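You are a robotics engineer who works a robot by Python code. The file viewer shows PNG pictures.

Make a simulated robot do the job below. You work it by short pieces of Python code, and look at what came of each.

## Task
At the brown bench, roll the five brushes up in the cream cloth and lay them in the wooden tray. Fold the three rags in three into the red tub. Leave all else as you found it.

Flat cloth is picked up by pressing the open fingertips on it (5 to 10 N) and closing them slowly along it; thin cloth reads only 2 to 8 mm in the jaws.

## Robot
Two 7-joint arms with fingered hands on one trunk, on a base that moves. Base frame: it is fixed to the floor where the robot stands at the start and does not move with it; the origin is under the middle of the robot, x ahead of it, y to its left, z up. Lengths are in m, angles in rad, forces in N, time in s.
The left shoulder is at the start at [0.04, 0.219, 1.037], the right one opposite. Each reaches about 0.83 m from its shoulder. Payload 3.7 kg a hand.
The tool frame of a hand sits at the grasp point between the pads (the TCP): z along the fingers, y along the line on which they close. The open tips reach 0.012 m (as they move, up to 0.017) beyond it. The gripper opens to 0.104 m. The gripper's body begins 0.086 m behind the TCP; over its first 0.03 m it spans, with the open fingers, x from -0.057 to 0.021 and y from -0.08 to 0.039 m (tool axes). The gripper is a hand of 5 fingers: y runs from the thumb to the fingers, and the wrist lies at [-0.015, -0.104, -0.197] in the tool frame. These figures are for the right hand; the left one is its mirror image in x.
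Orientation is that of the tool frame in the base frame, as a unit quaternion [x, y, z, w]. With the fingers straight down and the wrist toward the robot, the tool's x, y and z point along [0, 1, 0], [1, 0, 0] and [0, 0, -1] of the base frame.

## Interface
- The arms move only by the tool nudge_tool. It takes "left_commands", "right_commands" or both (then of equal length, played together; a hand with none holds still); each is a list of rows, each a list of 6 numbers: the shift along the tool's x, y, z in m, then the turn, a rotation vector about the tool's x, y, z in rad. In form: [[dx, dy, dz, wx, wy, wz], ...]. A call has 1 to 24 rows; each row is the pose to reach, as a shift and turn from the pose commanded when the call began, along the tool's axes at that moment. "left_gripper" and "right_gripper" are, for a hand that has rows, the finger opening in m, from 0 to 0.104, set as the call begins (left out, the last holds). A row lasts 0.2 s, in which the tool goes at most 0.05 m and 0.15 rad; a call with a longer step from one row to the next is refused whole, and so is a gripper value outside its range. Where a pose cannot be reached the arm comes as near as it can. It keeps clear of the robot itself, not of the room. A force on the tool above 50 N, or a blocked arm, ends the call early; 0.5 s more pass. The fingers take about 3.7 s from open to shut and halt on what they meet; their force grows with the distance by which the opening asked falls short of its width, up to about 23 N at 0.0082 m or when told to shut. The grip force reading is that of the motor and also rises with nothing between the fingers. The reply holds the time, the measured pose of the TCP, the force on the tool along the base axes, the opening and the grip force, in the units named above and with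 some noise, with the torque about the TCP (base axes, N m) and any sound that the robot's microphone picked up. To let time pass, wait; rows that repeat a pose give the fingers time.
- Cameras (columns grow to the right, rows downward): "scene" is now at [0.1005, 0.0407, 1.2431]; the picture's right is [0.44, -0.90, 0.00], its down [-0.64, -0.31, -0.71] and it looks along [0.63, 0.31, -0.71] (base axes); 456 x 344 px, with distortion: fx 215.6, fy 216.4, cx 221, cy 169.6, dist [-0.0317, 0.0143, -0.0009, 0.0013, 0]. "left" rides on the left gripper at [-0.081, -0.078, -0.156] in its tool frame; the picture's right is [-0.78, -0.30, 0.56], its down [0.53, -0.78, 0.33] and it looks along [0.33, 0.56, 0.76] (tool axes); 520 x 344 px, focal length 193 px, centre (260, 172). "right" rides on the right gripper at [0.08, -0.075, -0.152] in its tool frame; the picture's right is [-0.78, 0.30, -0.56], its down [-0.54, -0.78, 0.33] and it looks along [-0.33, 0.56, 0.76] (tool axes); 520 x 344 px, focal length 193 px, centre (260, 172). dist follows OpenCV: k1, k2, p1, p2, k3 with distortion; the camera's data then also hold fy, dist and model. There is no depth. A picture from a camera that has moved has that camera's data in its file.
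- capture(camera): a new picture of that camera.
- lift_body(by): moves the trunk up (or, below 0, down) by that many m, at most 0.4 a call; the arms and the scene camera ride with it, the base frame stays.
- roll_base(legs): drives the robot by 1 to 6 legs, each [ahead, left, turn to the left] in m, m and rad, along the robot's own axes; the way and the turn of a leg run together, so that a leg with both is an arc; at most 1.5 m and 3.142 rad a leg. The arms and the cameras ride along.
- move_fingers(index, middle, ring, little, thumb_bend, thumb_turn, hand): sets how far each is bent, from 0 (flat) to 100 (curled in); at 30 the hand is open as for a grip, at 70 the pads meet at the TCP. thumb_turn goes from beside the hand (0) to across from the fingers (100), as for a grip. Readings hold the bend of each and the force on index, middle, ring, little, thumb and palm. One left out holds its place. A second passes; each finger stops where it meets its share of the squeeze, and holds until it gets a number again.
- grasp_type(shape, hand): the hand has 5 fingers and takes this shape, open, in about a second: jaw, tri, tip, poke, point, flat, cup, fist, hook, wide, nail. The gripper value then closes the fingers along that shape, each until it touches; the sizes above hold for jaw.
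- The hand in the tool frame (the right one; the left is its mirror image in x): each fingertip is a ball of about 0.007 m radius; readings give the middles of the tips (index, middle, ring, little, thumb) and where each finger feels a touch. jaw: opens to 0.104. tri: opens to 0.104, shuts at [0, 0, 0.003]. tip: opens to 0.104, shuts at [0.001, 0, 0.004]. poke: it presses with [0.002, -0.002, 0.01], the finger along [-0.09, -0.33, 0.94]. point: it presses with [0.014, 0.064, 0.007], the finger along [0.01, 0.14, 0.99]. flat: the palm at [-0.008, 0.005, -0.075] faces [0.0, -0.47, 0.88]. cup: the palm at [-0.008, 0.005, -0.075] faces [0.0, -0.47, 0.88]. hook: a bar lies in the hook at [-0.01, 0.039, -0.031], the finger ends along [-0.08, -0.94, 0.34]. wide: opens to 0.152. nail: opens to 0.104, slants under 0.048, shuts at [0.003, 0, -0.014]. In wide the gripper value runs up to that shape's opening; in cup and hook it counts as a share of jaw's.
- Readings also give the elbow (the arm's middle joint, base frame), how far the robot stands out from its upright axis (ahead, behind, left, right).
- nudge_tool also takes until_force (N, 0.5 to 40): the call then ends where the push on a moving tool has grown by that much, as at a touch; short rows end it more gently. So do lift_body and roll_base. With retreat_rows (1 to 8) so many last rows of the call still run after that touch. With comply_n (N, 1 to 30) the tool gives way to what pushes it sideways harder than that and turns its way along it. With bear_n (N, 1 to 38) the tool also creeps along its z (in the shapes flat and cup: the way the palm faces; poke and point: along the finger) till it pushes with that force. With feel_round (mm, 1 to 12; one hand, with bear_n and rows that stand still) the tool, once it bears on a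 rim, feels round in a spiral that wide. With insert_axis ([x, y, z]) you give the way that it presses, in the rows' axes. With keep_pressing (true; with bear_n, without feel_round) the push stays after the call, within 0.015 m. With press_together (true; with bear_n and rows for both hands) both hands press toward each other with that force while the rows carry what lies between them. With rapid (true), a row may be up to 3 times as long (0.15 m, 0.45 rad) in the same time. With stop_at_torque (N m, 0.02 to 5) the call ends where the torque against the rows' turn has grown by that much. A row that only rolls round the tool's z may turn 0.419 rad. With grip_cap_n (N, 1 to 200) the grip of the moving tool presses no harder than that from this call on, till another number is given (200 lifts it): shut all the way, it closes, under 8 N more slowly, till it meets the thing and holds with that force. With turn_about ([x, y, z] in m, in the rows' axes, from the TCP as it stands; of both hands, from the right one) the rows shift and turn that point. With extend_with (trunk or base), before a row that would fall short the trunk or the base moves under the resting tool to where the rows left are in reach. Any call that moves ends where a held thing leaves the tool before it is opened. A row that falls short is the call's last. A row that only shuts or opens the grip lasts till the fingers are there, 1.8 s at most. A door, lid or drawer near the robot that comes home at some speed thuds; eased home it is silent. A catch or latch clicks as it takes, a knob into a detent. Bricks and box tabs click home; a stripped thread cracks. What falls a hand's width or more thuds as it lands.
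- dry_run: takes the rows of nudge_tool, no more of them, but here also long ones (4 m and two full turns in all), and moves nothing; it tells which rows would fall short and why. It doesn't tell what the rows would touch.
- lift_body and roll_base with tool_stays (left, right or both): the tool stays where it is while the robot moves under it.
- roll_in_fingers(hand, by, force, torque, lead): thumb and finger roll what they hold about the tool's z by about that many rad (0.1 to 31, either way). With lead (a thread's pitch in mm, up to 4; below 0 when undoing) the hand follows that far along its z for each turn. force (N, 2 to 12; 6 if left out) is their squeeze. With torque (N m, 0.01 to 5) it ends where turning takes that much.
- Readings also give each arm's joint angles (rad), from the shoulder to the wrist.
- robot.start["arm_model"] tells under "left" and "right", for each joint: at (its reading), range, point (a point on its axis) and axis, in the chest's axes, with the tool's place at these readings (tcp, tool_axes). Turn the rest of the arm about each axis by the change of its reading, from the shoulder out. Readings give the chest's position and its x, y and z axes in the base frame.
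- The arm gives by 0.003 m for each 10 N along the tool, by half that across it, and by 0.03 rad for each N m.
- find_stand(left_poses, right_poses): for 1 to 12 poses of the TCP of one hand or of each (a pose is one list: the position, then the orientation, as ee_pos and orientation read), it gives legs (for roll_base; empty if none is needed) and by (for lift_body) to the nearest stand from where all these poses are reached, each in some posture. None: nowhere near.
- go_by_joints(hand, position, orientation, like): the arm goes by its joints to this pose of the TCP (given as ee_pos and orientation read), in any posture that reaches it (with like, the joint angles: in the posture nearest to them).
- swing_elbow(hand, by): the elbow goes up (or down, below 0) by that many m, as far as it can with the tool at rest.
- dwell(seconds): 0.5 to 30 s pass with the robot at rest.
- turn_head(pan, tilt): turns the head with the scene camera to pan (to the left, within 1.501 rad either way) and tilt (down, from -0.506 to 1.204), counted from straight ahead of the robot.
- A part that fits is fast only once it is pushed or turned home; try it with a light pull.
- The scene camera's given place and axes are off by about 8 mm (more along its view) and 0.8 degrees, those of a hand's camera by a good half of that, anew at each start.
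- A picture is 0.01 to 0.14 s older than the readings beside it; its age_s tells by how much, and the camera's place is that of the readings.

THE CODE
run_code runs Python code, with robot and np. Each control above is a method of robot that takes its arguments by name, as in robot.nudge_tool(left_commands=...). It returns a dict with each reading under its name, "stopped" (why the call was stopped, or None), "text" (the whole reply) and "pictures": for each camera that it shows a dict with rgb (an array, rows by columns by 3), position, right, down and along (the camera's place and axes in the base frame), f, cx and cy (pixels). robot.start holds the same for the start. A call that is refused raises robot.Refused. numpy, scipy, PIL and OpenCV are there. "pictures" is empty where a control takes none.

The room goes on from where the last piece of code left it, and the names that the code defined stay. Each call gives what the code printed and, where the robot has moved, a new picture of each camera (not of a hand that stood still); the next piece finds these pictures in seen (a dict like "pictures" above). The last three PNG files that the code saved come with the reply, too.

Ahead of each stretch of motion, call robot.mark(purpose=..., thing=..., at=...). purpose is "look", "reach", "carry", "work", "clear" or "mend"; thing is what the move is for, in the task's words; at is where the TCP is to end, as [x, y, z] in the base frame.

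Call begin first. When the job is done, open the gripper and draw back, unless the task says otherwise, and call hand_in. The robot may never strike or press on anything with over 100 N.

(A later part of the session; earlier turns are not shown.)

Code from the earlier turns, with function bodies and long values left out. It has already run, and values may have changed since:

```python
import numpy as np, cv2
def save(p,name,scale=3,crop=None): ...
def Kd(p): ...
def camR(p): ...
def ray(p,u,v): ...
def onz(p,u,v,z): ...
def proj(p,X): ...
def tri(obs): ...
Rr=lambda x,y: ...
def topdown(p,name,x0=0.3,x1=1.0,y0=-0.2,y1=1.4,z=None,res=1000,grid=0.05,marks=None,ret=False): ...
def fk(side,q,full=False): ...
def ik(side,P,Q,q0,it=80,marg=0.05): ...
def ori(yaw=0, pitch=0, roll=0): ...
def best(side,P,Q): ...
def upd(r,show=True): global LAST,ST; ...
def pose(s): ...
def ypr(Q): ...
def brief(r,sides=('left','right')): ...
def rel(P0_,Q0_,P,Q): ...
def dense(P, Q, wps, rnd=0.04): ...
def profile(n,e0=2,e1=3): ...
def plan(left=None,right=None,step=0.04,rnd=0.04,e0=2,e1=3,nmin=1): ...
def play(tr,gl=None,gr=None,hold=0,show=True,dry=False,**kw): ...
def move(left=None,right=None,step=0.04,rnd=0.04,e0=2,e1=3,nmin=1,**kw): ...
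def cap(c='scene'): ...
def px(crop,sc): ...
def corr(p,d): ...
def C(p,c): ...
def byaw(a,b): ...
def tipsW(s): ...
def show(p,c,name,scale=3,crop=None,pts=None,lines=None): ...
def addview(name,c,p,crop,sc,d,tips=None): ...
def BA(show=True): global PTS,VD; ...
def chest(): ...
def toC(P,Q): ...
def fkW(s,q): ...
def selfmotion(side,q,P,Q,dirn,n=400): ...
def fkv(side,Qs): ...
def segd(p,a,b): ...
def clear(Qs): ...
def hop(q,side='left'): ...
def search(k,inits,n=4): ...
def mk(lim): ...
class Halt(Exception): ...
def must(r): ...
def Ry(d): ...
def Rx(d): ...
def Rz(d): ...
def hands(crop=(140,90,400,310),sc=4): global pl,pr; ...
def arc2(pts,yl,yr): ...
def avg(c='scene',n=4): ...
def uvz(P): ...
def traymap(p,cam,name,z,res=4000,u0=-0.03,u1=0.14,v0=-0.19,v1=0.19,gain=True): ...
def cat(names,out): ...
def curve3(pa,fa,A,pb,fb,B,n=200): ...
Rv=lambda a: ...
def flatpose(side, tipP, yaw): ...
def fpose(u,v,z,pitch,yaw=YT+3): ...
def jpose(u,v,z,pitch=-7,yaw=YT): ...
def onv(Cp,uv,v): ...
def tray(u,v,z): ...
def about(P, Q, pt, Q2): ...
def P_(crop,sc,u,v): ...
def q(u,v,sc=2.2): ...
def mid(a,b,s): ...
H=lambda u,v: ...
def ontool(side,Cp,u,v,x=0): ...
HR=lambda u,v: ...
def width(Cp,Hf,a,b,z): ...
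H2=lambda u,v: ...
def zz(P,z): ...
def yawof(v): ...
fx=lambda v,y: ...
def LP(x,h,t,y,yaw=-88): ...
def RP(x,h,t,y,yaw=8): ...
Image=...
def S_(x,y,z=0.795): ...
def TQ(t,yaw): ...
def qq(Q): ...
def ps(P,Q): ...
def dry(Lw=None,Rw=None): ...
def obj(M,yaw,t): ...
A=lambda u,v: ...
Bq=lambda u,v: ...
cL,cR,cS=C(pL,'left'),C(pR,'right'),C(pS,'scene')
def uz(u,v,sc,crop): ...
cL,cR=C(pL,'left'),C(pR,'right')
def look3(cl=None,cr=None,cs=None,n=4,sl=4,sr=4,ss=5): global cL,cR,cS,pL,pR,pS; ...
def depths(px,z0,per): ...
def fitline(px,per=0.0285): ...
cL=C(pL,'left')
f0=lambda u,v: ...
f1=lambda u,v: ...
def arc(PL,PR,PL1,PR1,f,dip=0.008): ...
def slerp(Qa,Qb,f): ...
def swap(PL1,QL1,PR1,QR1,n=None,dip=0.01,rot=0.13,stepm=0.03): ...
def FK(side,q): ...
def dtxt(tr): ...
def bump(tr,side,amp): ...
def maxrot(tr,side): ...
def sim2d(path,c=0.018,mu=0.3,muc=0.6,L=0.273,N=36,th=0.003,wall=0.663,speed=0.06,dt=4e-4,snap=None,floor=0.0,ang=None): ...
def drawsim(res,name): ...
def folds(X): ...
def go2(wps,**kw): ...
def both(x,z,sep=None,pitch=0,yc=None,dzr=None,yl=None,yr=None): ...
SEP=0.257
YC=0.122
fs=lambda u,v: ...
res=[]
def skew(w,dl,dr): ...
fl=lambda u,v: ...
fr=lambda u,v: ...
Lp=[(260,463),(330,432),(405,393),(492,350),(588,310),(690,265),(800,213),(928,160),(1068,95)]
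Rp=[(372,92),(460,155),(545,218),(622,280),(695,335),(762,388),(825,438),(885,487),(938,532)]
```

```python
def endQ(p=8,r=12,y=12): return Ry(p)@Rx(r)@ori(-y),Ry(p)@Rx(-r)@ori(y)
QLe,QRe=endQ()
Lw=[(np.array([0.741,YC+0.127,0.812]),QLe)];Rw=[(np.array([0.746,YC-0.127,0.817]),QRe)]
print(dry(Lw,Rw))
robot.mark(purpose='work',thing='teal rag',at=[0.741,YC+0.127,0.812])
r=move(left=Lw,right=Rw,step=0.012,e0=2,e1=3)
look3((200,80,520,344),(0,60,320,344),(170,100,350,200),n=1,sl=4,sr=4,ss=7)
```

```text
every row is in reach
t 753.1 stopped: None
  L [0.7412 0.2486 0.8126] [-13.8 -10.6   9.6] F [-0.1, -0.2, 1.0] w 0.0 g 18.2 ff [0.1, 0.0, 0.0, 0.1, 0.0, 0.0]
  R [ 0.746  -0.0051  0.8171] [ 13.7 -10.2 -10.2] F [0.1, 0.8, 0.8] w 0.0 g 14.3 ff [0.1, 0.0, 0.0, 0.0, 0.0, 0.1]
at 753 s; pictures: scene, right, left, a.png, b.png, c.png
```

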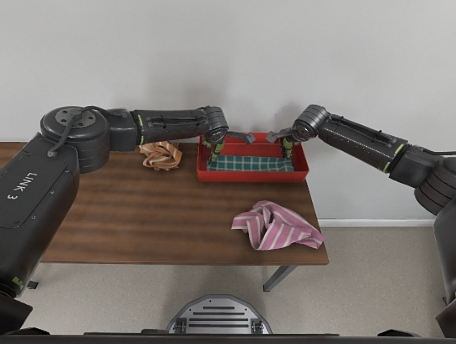

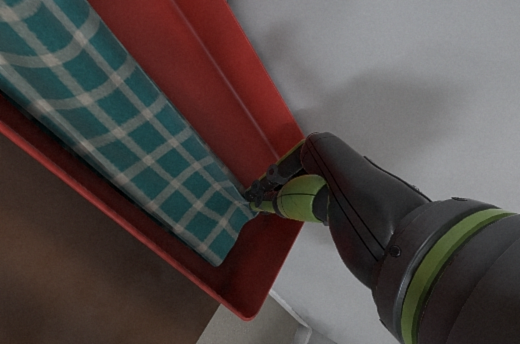

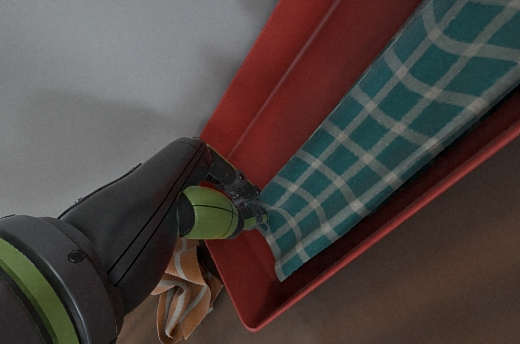

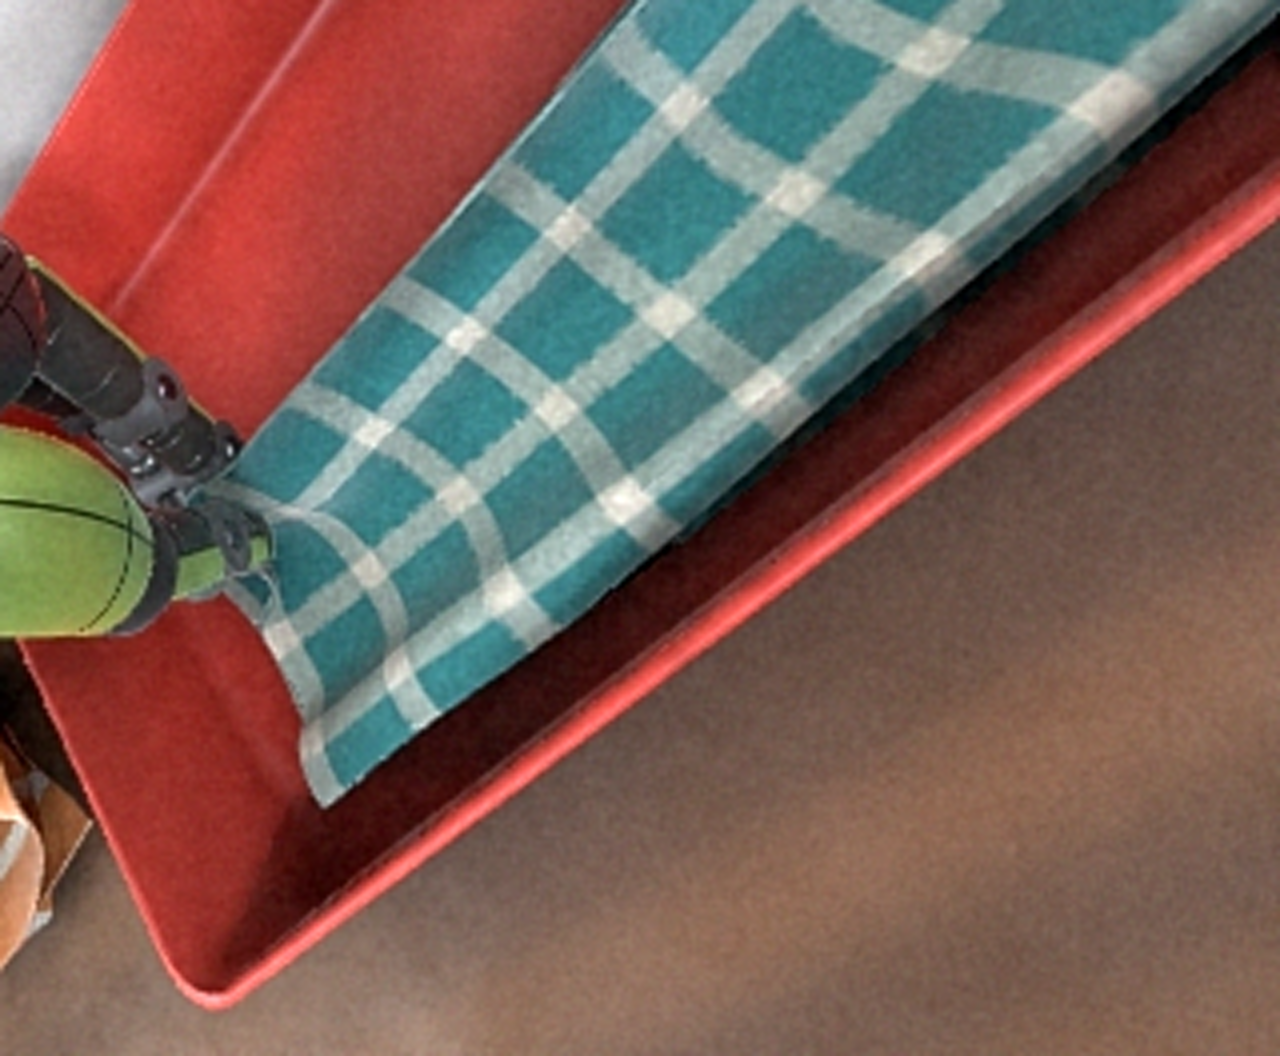

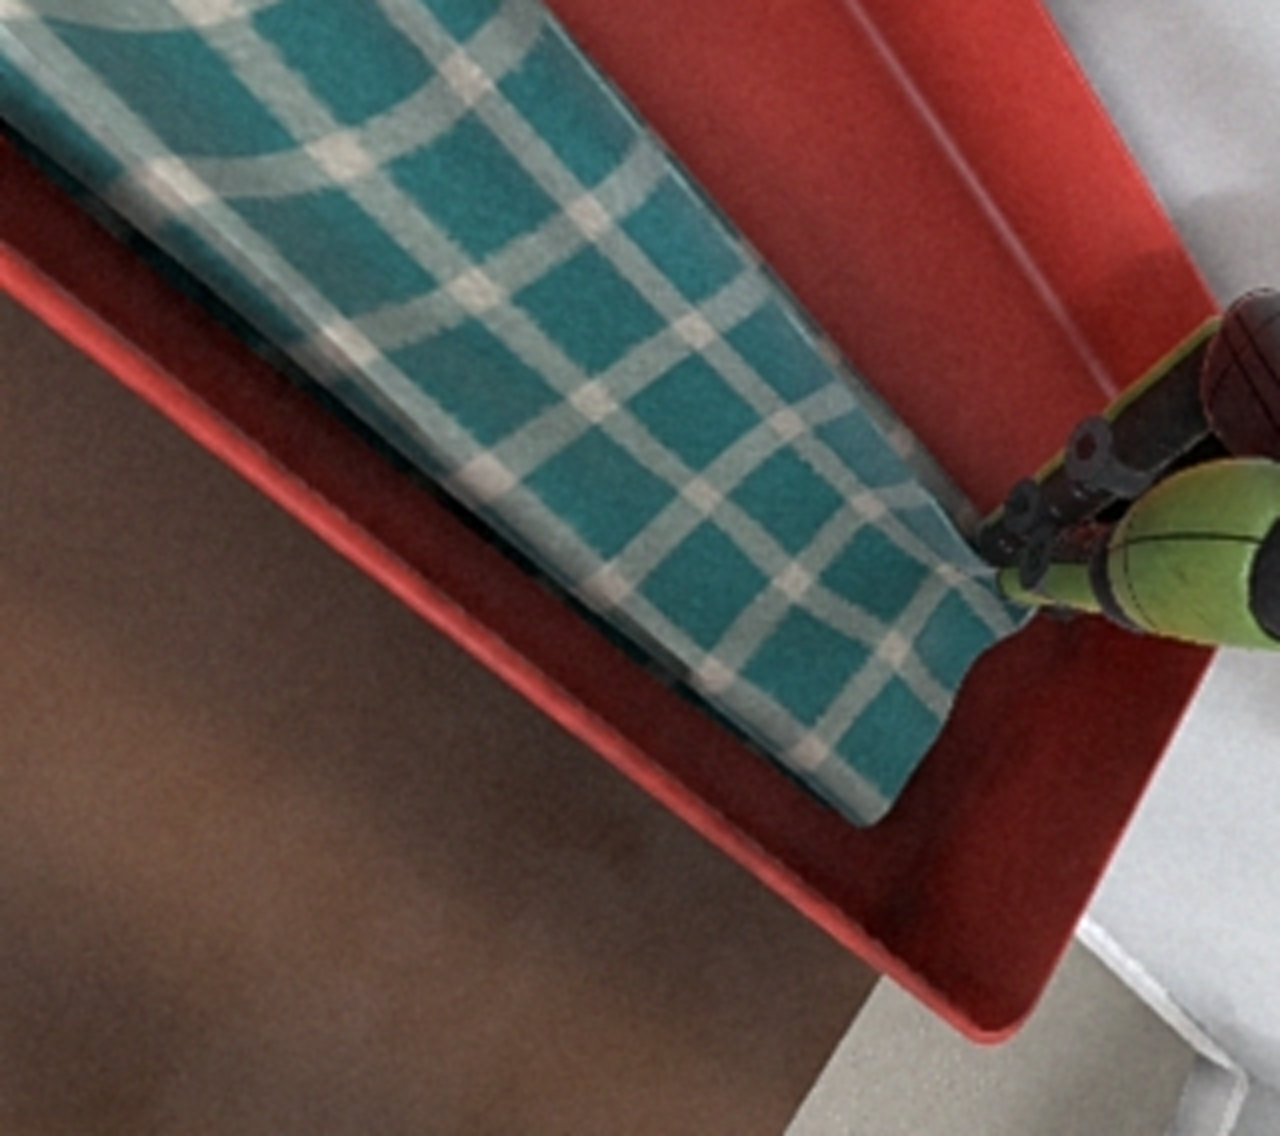

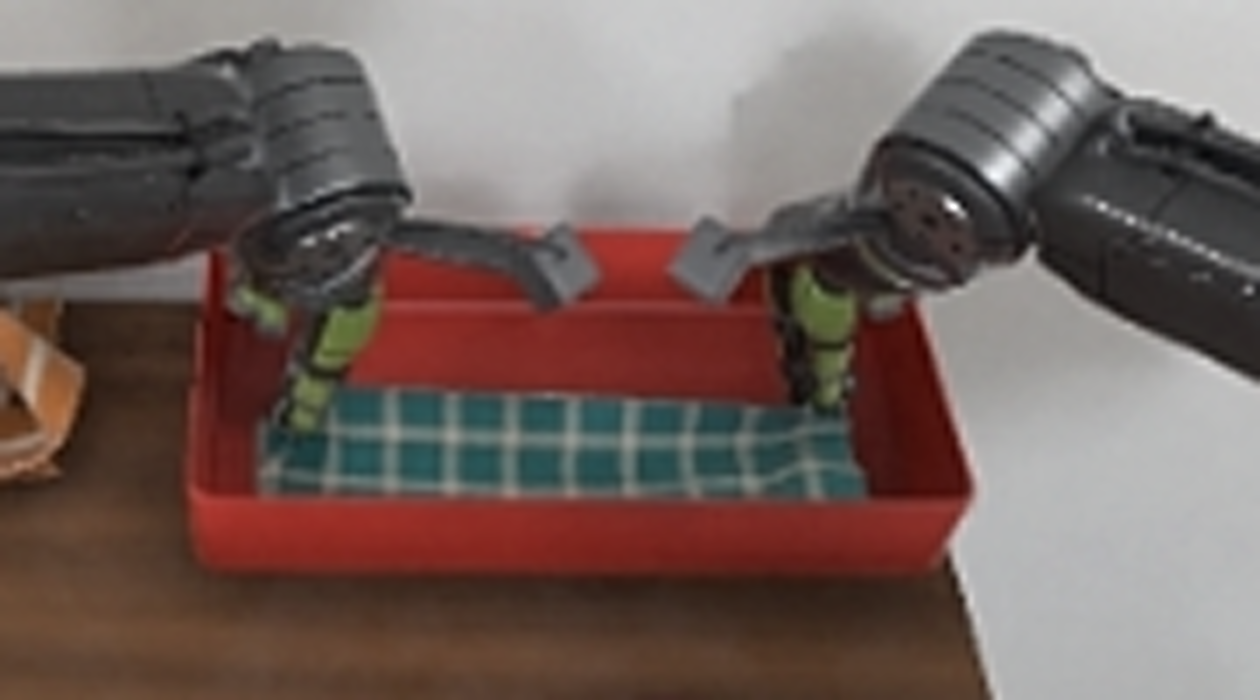

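```python
pL=avg('left',12);pR=avg('right',12);cL,cR=C(pL,'left'),C(pR,'right')
def bright(name,g=0.5):
    im=np.array(Image.open(name)).astype(np.float32)/255;Image.fromarray((np.clip(im**g*1.15,0,1)*255).astype(np.uint8)).save(name)
topdown(cL,'a.png',0.645,0.775,0.04,0.31,z=0.79,res=5000,grid=0.02);topdown(cR,'b.png',0.645,0.775,-0.06,0.21,z=0.79,res=5000,grid=0.02)
bright('a.png');bright('b.png');print(cL['position'],cR['position'])
```

```text
[0.6663 0.151  0.9597] [0.6648 0.0905 0.9725]
at 753 s; pictures: a.png, b.png
```

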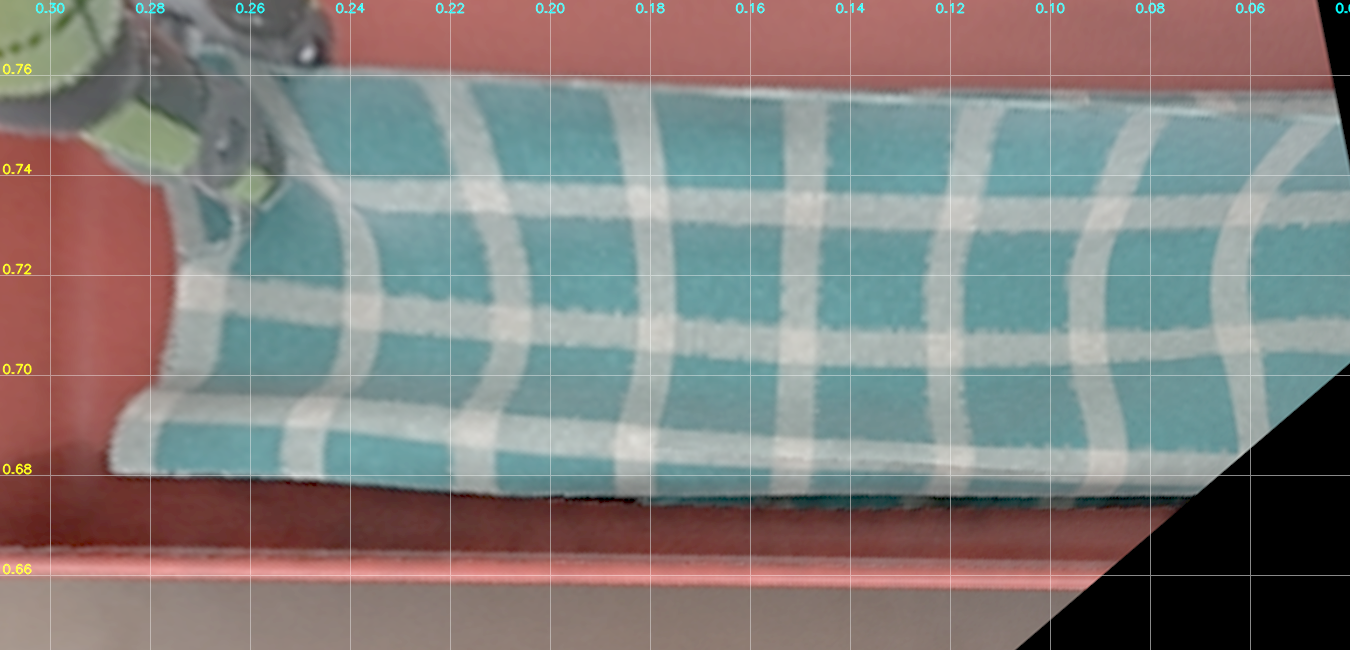

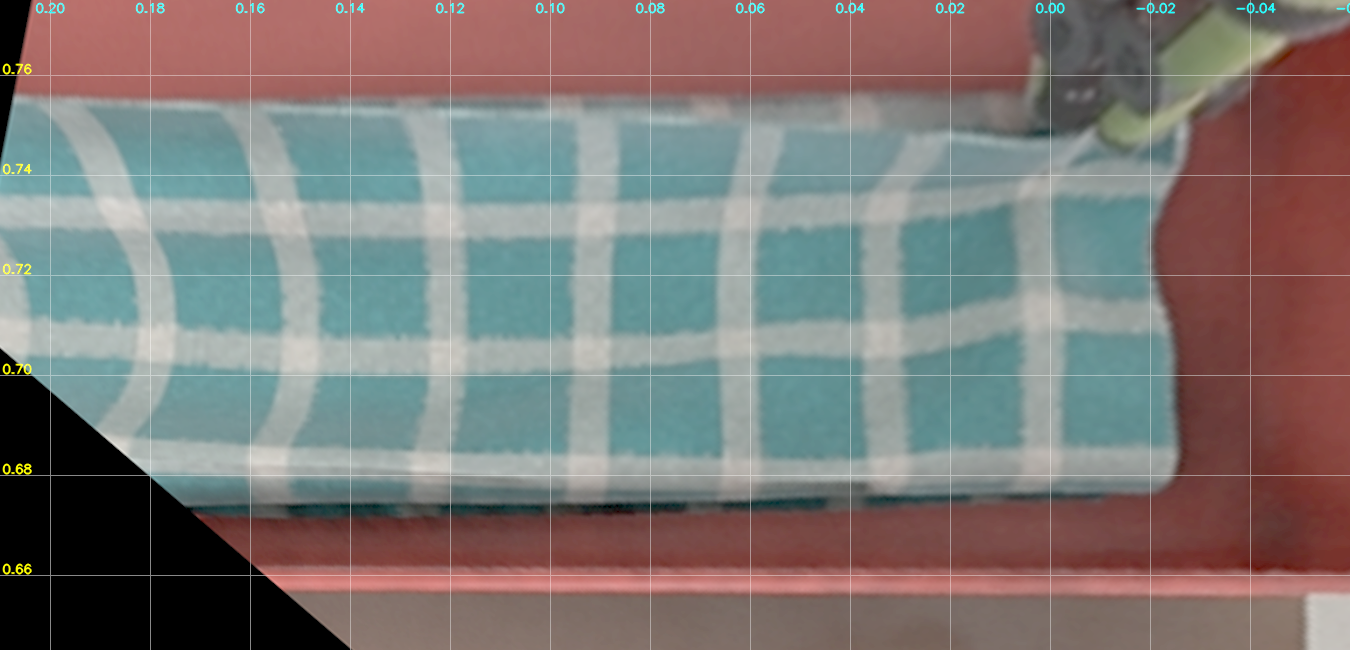

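```python
YL=4;YR=4
W=[both(0.725,0.88,pitch=0,sep=0.255),both(0.76,1.00,pitch=12),both(0.795,1.083,pitch=22)]
W2=[both(0.79,1.062,pitch=22),both(0.696,0.986,pitch=0),both(0.79,0.889,pitch=20),both(0.702,0.812,pitch=-8)]
print(dry([w[0] for w in W+W2],[w[1] for w in W+W2]))
robot.mark(purpose='mend',thing='teal rag',at=[0.795,YC+SEP/2,1.083])
r=must(go2(W,step=0.026,rnd=0.05,e0=2,e1=5))
look3(None,None,(170,50,350,200),n=1,sl=2,sr=2,ss=6)
```

```text
every row is in reach
t 756.7 stopped: None
  L [0.7938 0.2497 1.0836] [ 3.8 22.2 -1.3] F [0.1, -0.8, 0.3] w 0.0 g 17.8 ff [0.0, 0.0, 0.0, 0.0, 0.0, 0.0]
  R [ 0.7964 -0.0068  1.0923] [ 3.9 21.9 -1.3] F [0.6, -0.3, 0.7] w 0.0 g 13.6 ff [0.0, 0.0, 0.0, 0.0, 0.0, 0.0]
at 758 s; pictures: scene, right, left, a.png, b.png, c.png
```

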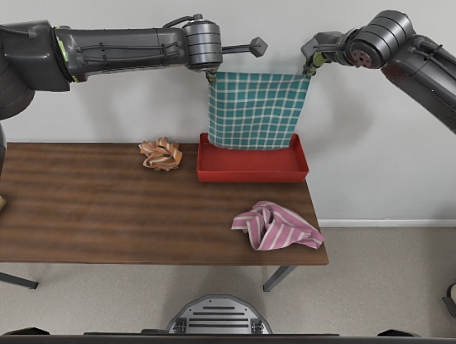

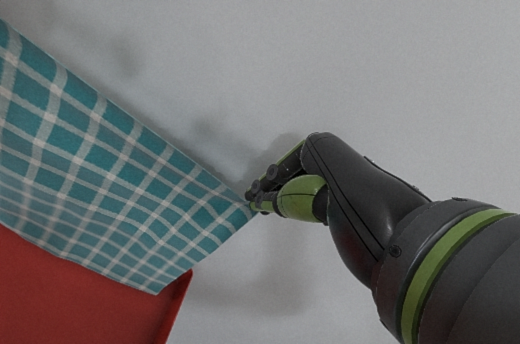

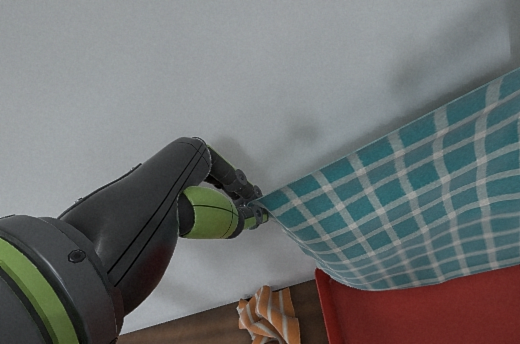

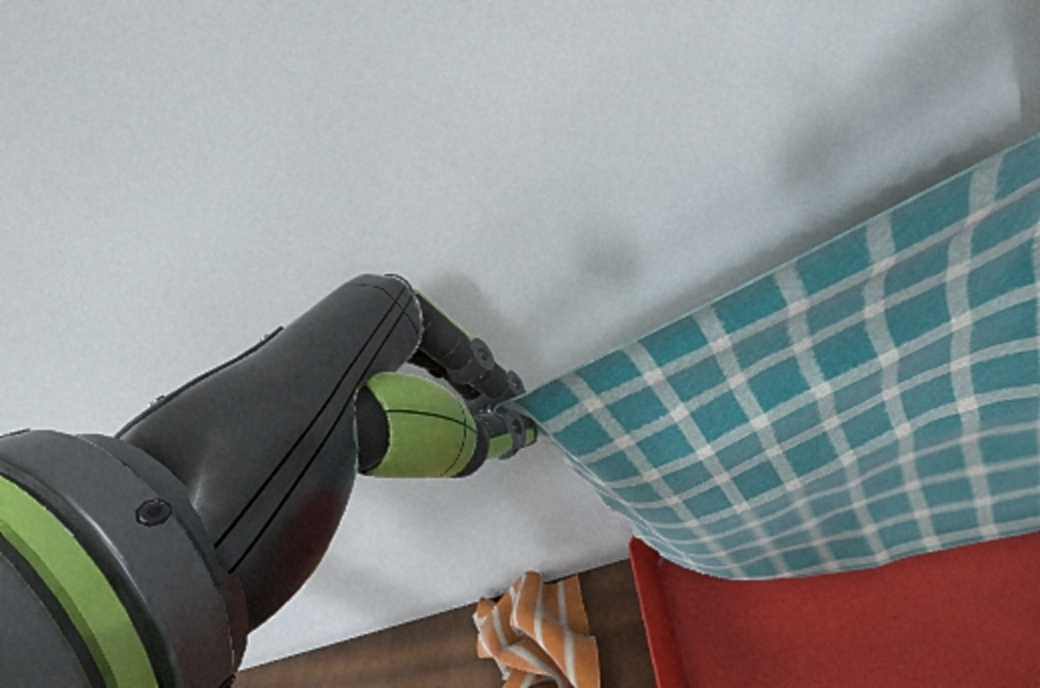

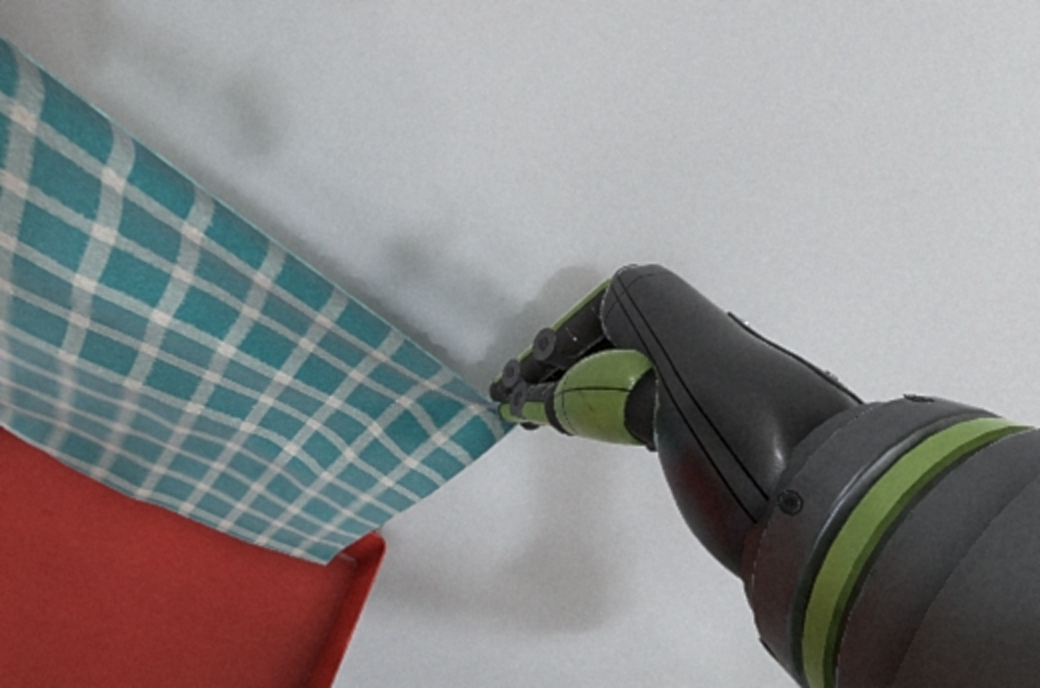

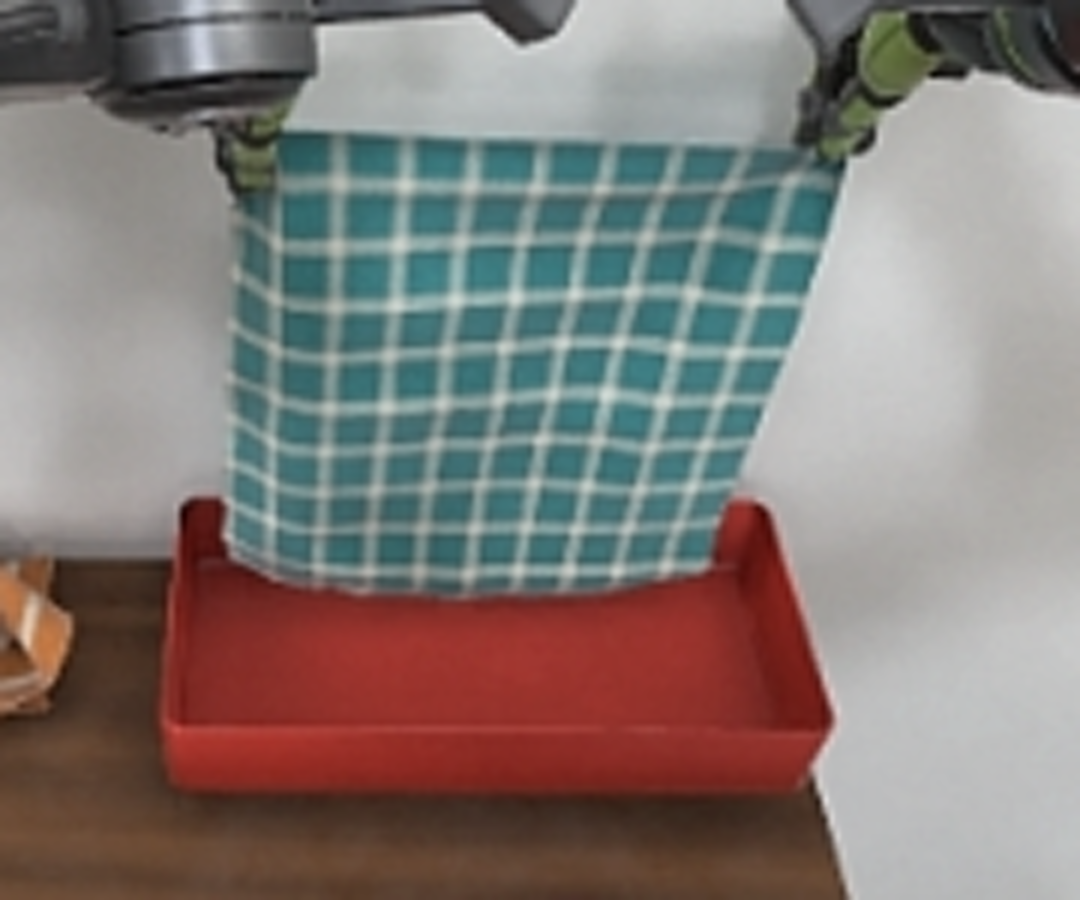

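```python
fl=lambda u,v:(cL,*uz(u,v,2,(0,0)));fr=lambda u,v:(cR,*uz(u,v,2,(0,0)));fs=lambda u,v:(cS,*uz(u,v,6,(170,50)))
print('BR',tri([fs(710,570),fr(327,565)]))
print([onz(*fl(*p),0.80).round(3) for p in [(640,545),(700,572),(790,577),(900,562),(1030,530)]])
print([onz(*fr(*p),0.80).round(3) for p in [(327,565),(225,535),(135,498),(10,432)]])
```

```text
BR (array([ 0.8045, -0.0168,  0.812 ]), [0.0018, 0.0018])
[array([0.849, 0.308, 0.8  ]), array([0.811, 0.259, 0.8  ]), array([0.792, 0.193, 0.8  ]), array([0.785, 0.123, 0.8  ]), array([0.786, 0.05 , 0.8  ])]
[array([ 0.81 , -0.018,  0.8  ]), array([0.798, 0.069, 0.8  ]), array([0.796, 0.138, 0.8  ]), array([0.801, 0.228, 0.8  ])]
at 758 s; pictures: none, as the robot has not moved
```

```python
robot.mark(purpose='work',thing='teal rag',at=[0.705,YC+SEP/2,0.985])
r=must(go2([both(0.784,1.067,pitch=18),both(0.755,1.05,pitch=8),both(0.705,0.985,pitch=-10)],step=0.02,rnd=0.01,e0=2,e1=3))
look3(None,None,(170,80,350,200),n=1,sl=2,sr=2,ss=6)
topdown(cL,'a.png',0.64,0.86,-0.08,0.33,z=0.786,res=2500,grid=0.02);topdown(cR,'b.png',0.64,0.86,-0.08,0.33,z=0.786,res=2500,grid=0.02)
```

```text
t 760.8 stopped: None
  L [0.7048 0.2503 0.9846] [  4.2 -10.1   0.8] F [-0.2, 0.1, 0.3] w 0.0 g 17.9 ff [0.1, 0.0, 0.0, 0.0, 0.0, 0.1]
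  R [ 0.7043 -0.0066  0.9933] [  4.1 -10.2   0.7] F [0.2, -0.1, 0.6] w 0.0 g 13.7 ff [0.0, 0.1, 0.0, 0.0, 0.0, 0.0]
at 761 s; pictures: scene, right, left, c.png, a.png, b.png
```

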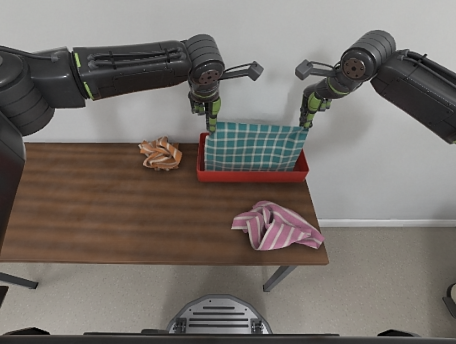

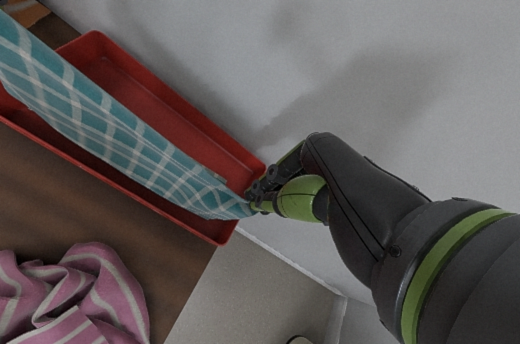

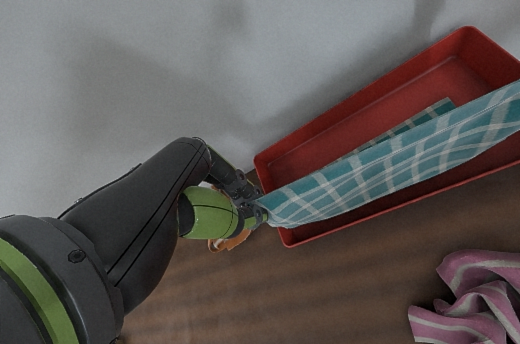

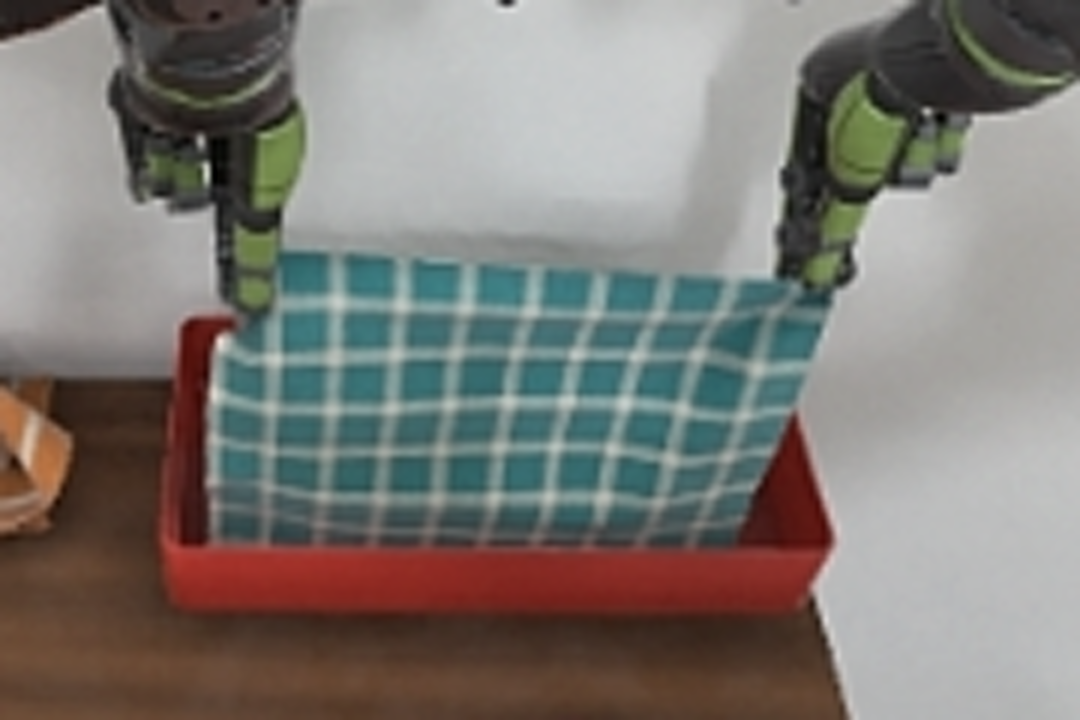

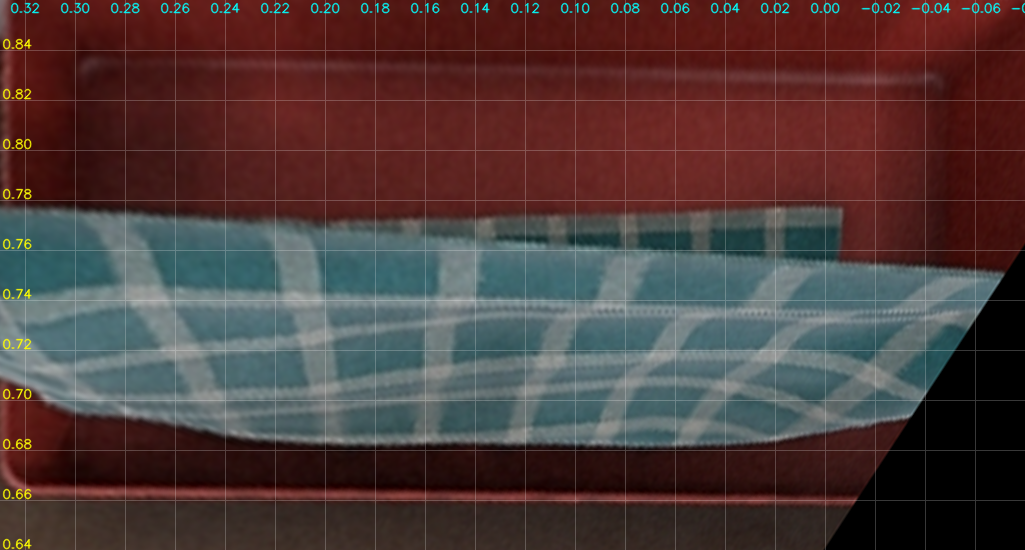

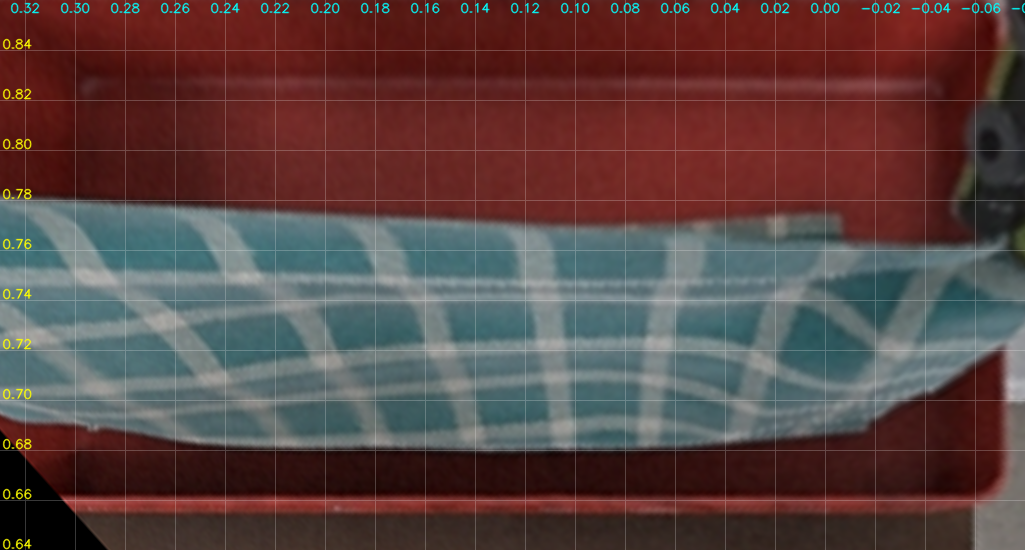

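```python
res=[];x0=0.68
for (d1,z1,d2,z2,d3) in ((0.068,0.201,-0.007,0.104,0.083),(0.078,0.19,-0.007,0.104,0.083)):
  for c_ in (0.010,0.014,0.018):
    path=[(x0,0.287),(x0+0.02,0.275),(x0+0.068,0.201),(x0+d1+1e-4,z1),(x0+(d1+d2)/2,(z1+z2)/2),(x0+d2,z2),(x0+(d2+d3)/2,(z2+0.024)/2),(x0+d3,0.024),(x0+d3,0.024)]
    o=sim2d(path,c=c_,mu=0.6,L=0.286,N=44,wall=0.6);res.append(o);print(d1,c_,folds(o[-1]))
drawsim(res,'a.png')
```

```text
0.068 0.01 hem 0.679 max 0.773 min 0.681
0.068 0.014 hem 0.678 max 0.774 min 0.684
0.068 0.018 hem 0.678 max 0.774 min 0.688
0.078 0.01 hem 0.679 max 0.777 min 0.687
0.078 0.014 hem 0.678 max 0.776 min 0.688
0.078 0.018 hem 0.678 max 0.777 min 0.690
at 761 s; pictures: a.png
```

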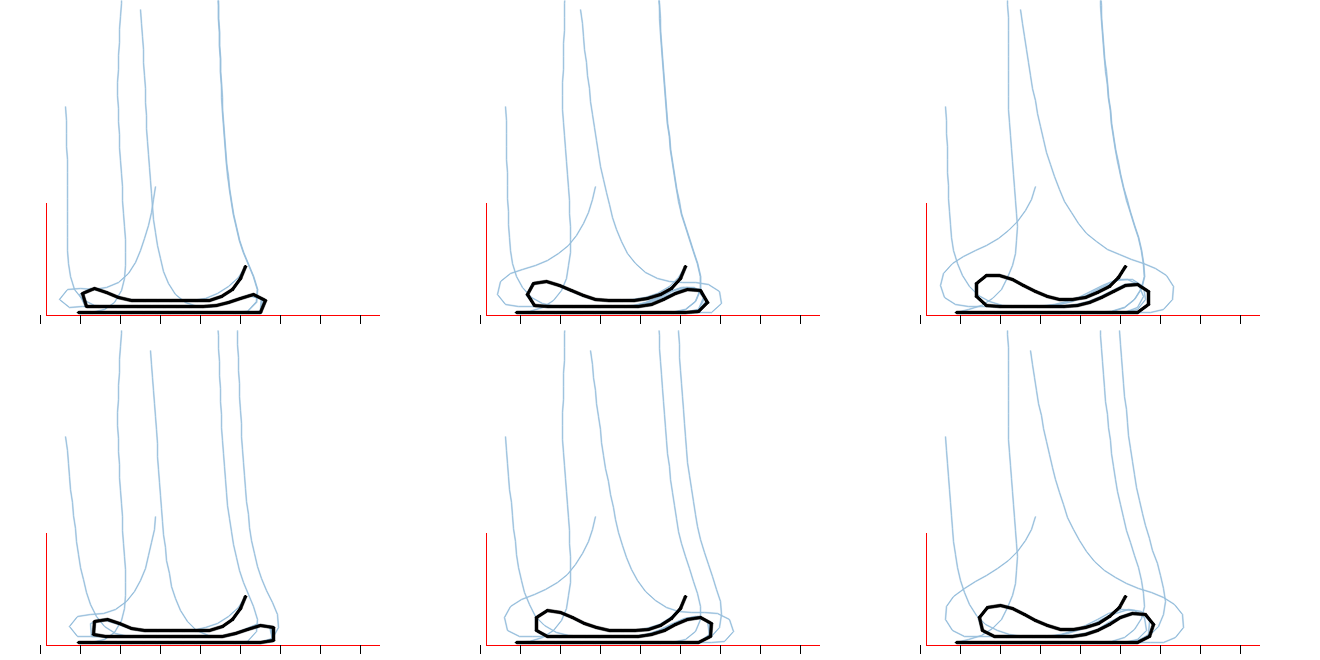

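```python
robot.mark(purpose='work',thing='teal rag',at=[0.779,YC+SEP/2,0.887])
r=must(go2([both(0.779,0.887,pitch=10)],step=0.02,e0=2,e1=3))
look3(None,None,(170,100,350,200),n=1,sl=2,sr=2,ss=6)
topdown(cL,'a.png',0.64,0.86,-0.08,0.33,z=0.792,res=2500,grid=0.02);topdown(cR,'b.png',0.64,0.86,-0.08,0.33,z=0.792,res=2500,grid=0.02)
```

```text
t 763.3 stopped: None
  L [0.7793 0.2507 0.8872] [ 3.7 10.  -0.8] F [0.3, -0.5, 0.3] w 0.0 g 17.9 ff [0.0, 0.1, 0.0, 0.0, 0.0, 0.0]
  R [ 0.7792 -0.0063  0.896 ] [ 3.8 10.2 -0.8] F [0.3, 0.3, 0.4] w 0.0 g 14.4 ff [0.1, 0.1, 0.0, 0.0, 0.1, 0.0]
at 763 s; pictures: scene, right, left, c.png, a.png, b.png
```

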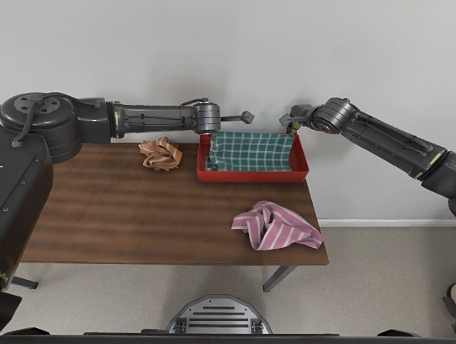

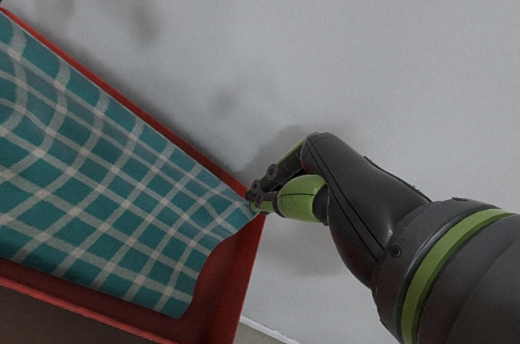

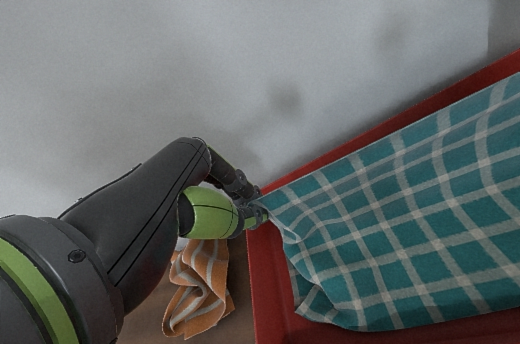

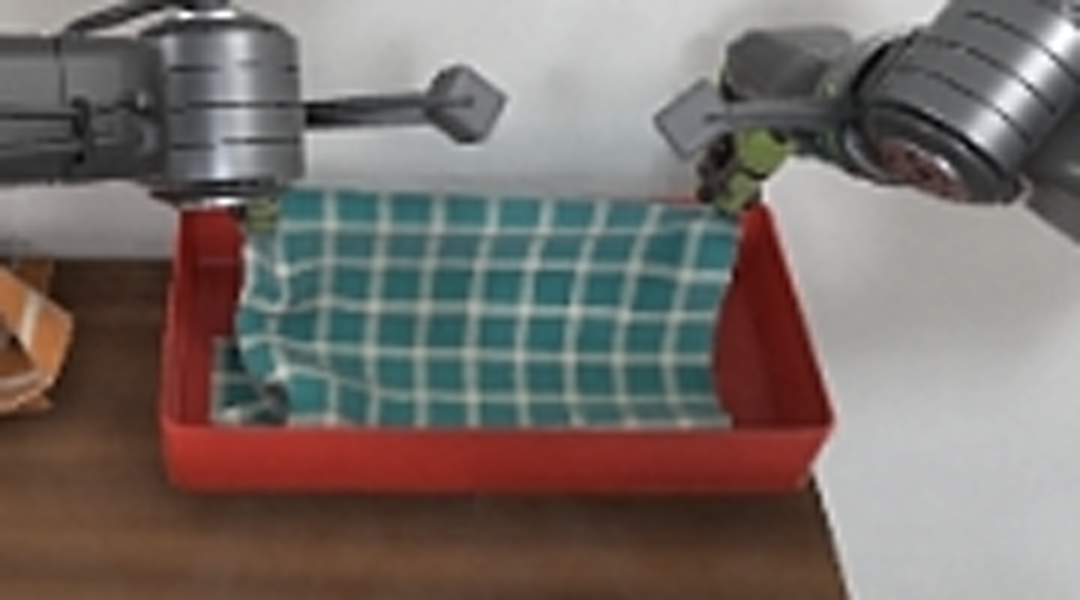

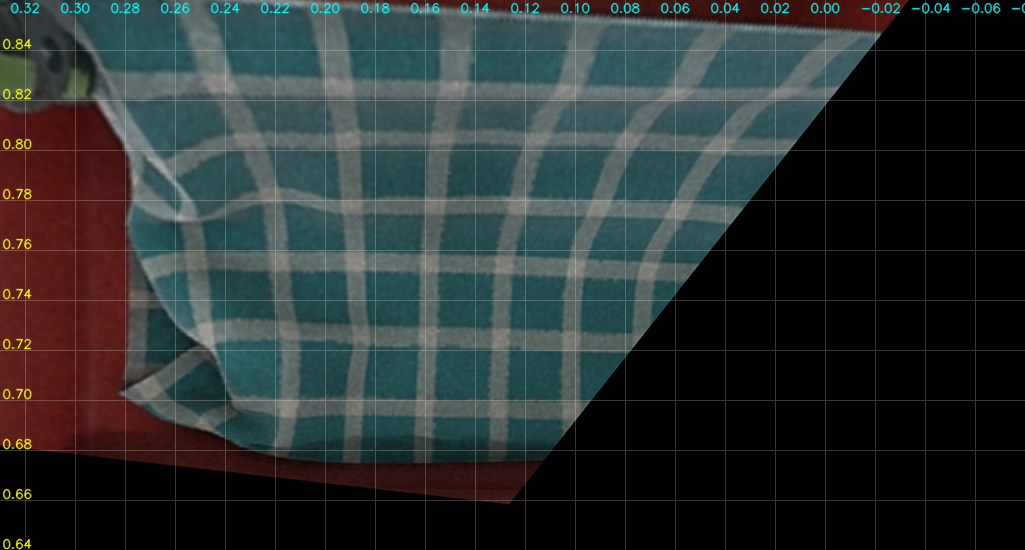

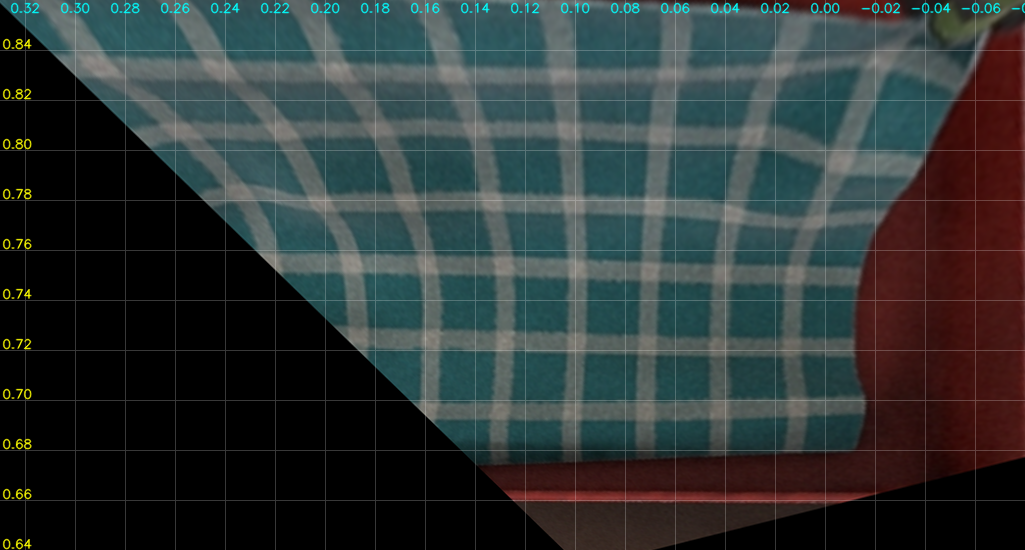

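```python
PL,QL=pose('left');PR,QR=pose('right')
robot.mark(purpose='work',thing='teal rag',at=[0.788,0.262,0.903])
r=must(move(left=[(np.array([0.788,0.262,0.903]),Ry(-17)@ori(4))],right=[(np.array([0.779,0.006,0.897]),QR)],step=0.012,e0=1,e1=2))
look3(None,None,(170,100,350,200),n=1,sl=2,sr=2,ss=6)
topdown(cL,'a.png',0.64,0.86,-0.08,0.33,z=0.792,res=2500,grid=0.02);show(pL,'left','b.png',6,(240,180,420,344))
```

```text
t 764.5 stopped: None
  L [0.7878 0.2618 0.9034] [ 3.8 17.  -1.1] F [0.3, -1.0, 0.3] w 0.0 g 18.1 ff [0.0, 0.0, 0.0, 0.1, 0.1, 0.0]
  R [0.7791 0.0052 0.8976] [ 3.7 10.1 -0.9] F [0.7, 0.1, 0.3] w 0.0 g 14.2 ff [0.0, 0.0, 0.1, 0.0, 0.0, 0.0]
at 765 s; pictures: scene, right, left, c.png, a.png, b.png
```

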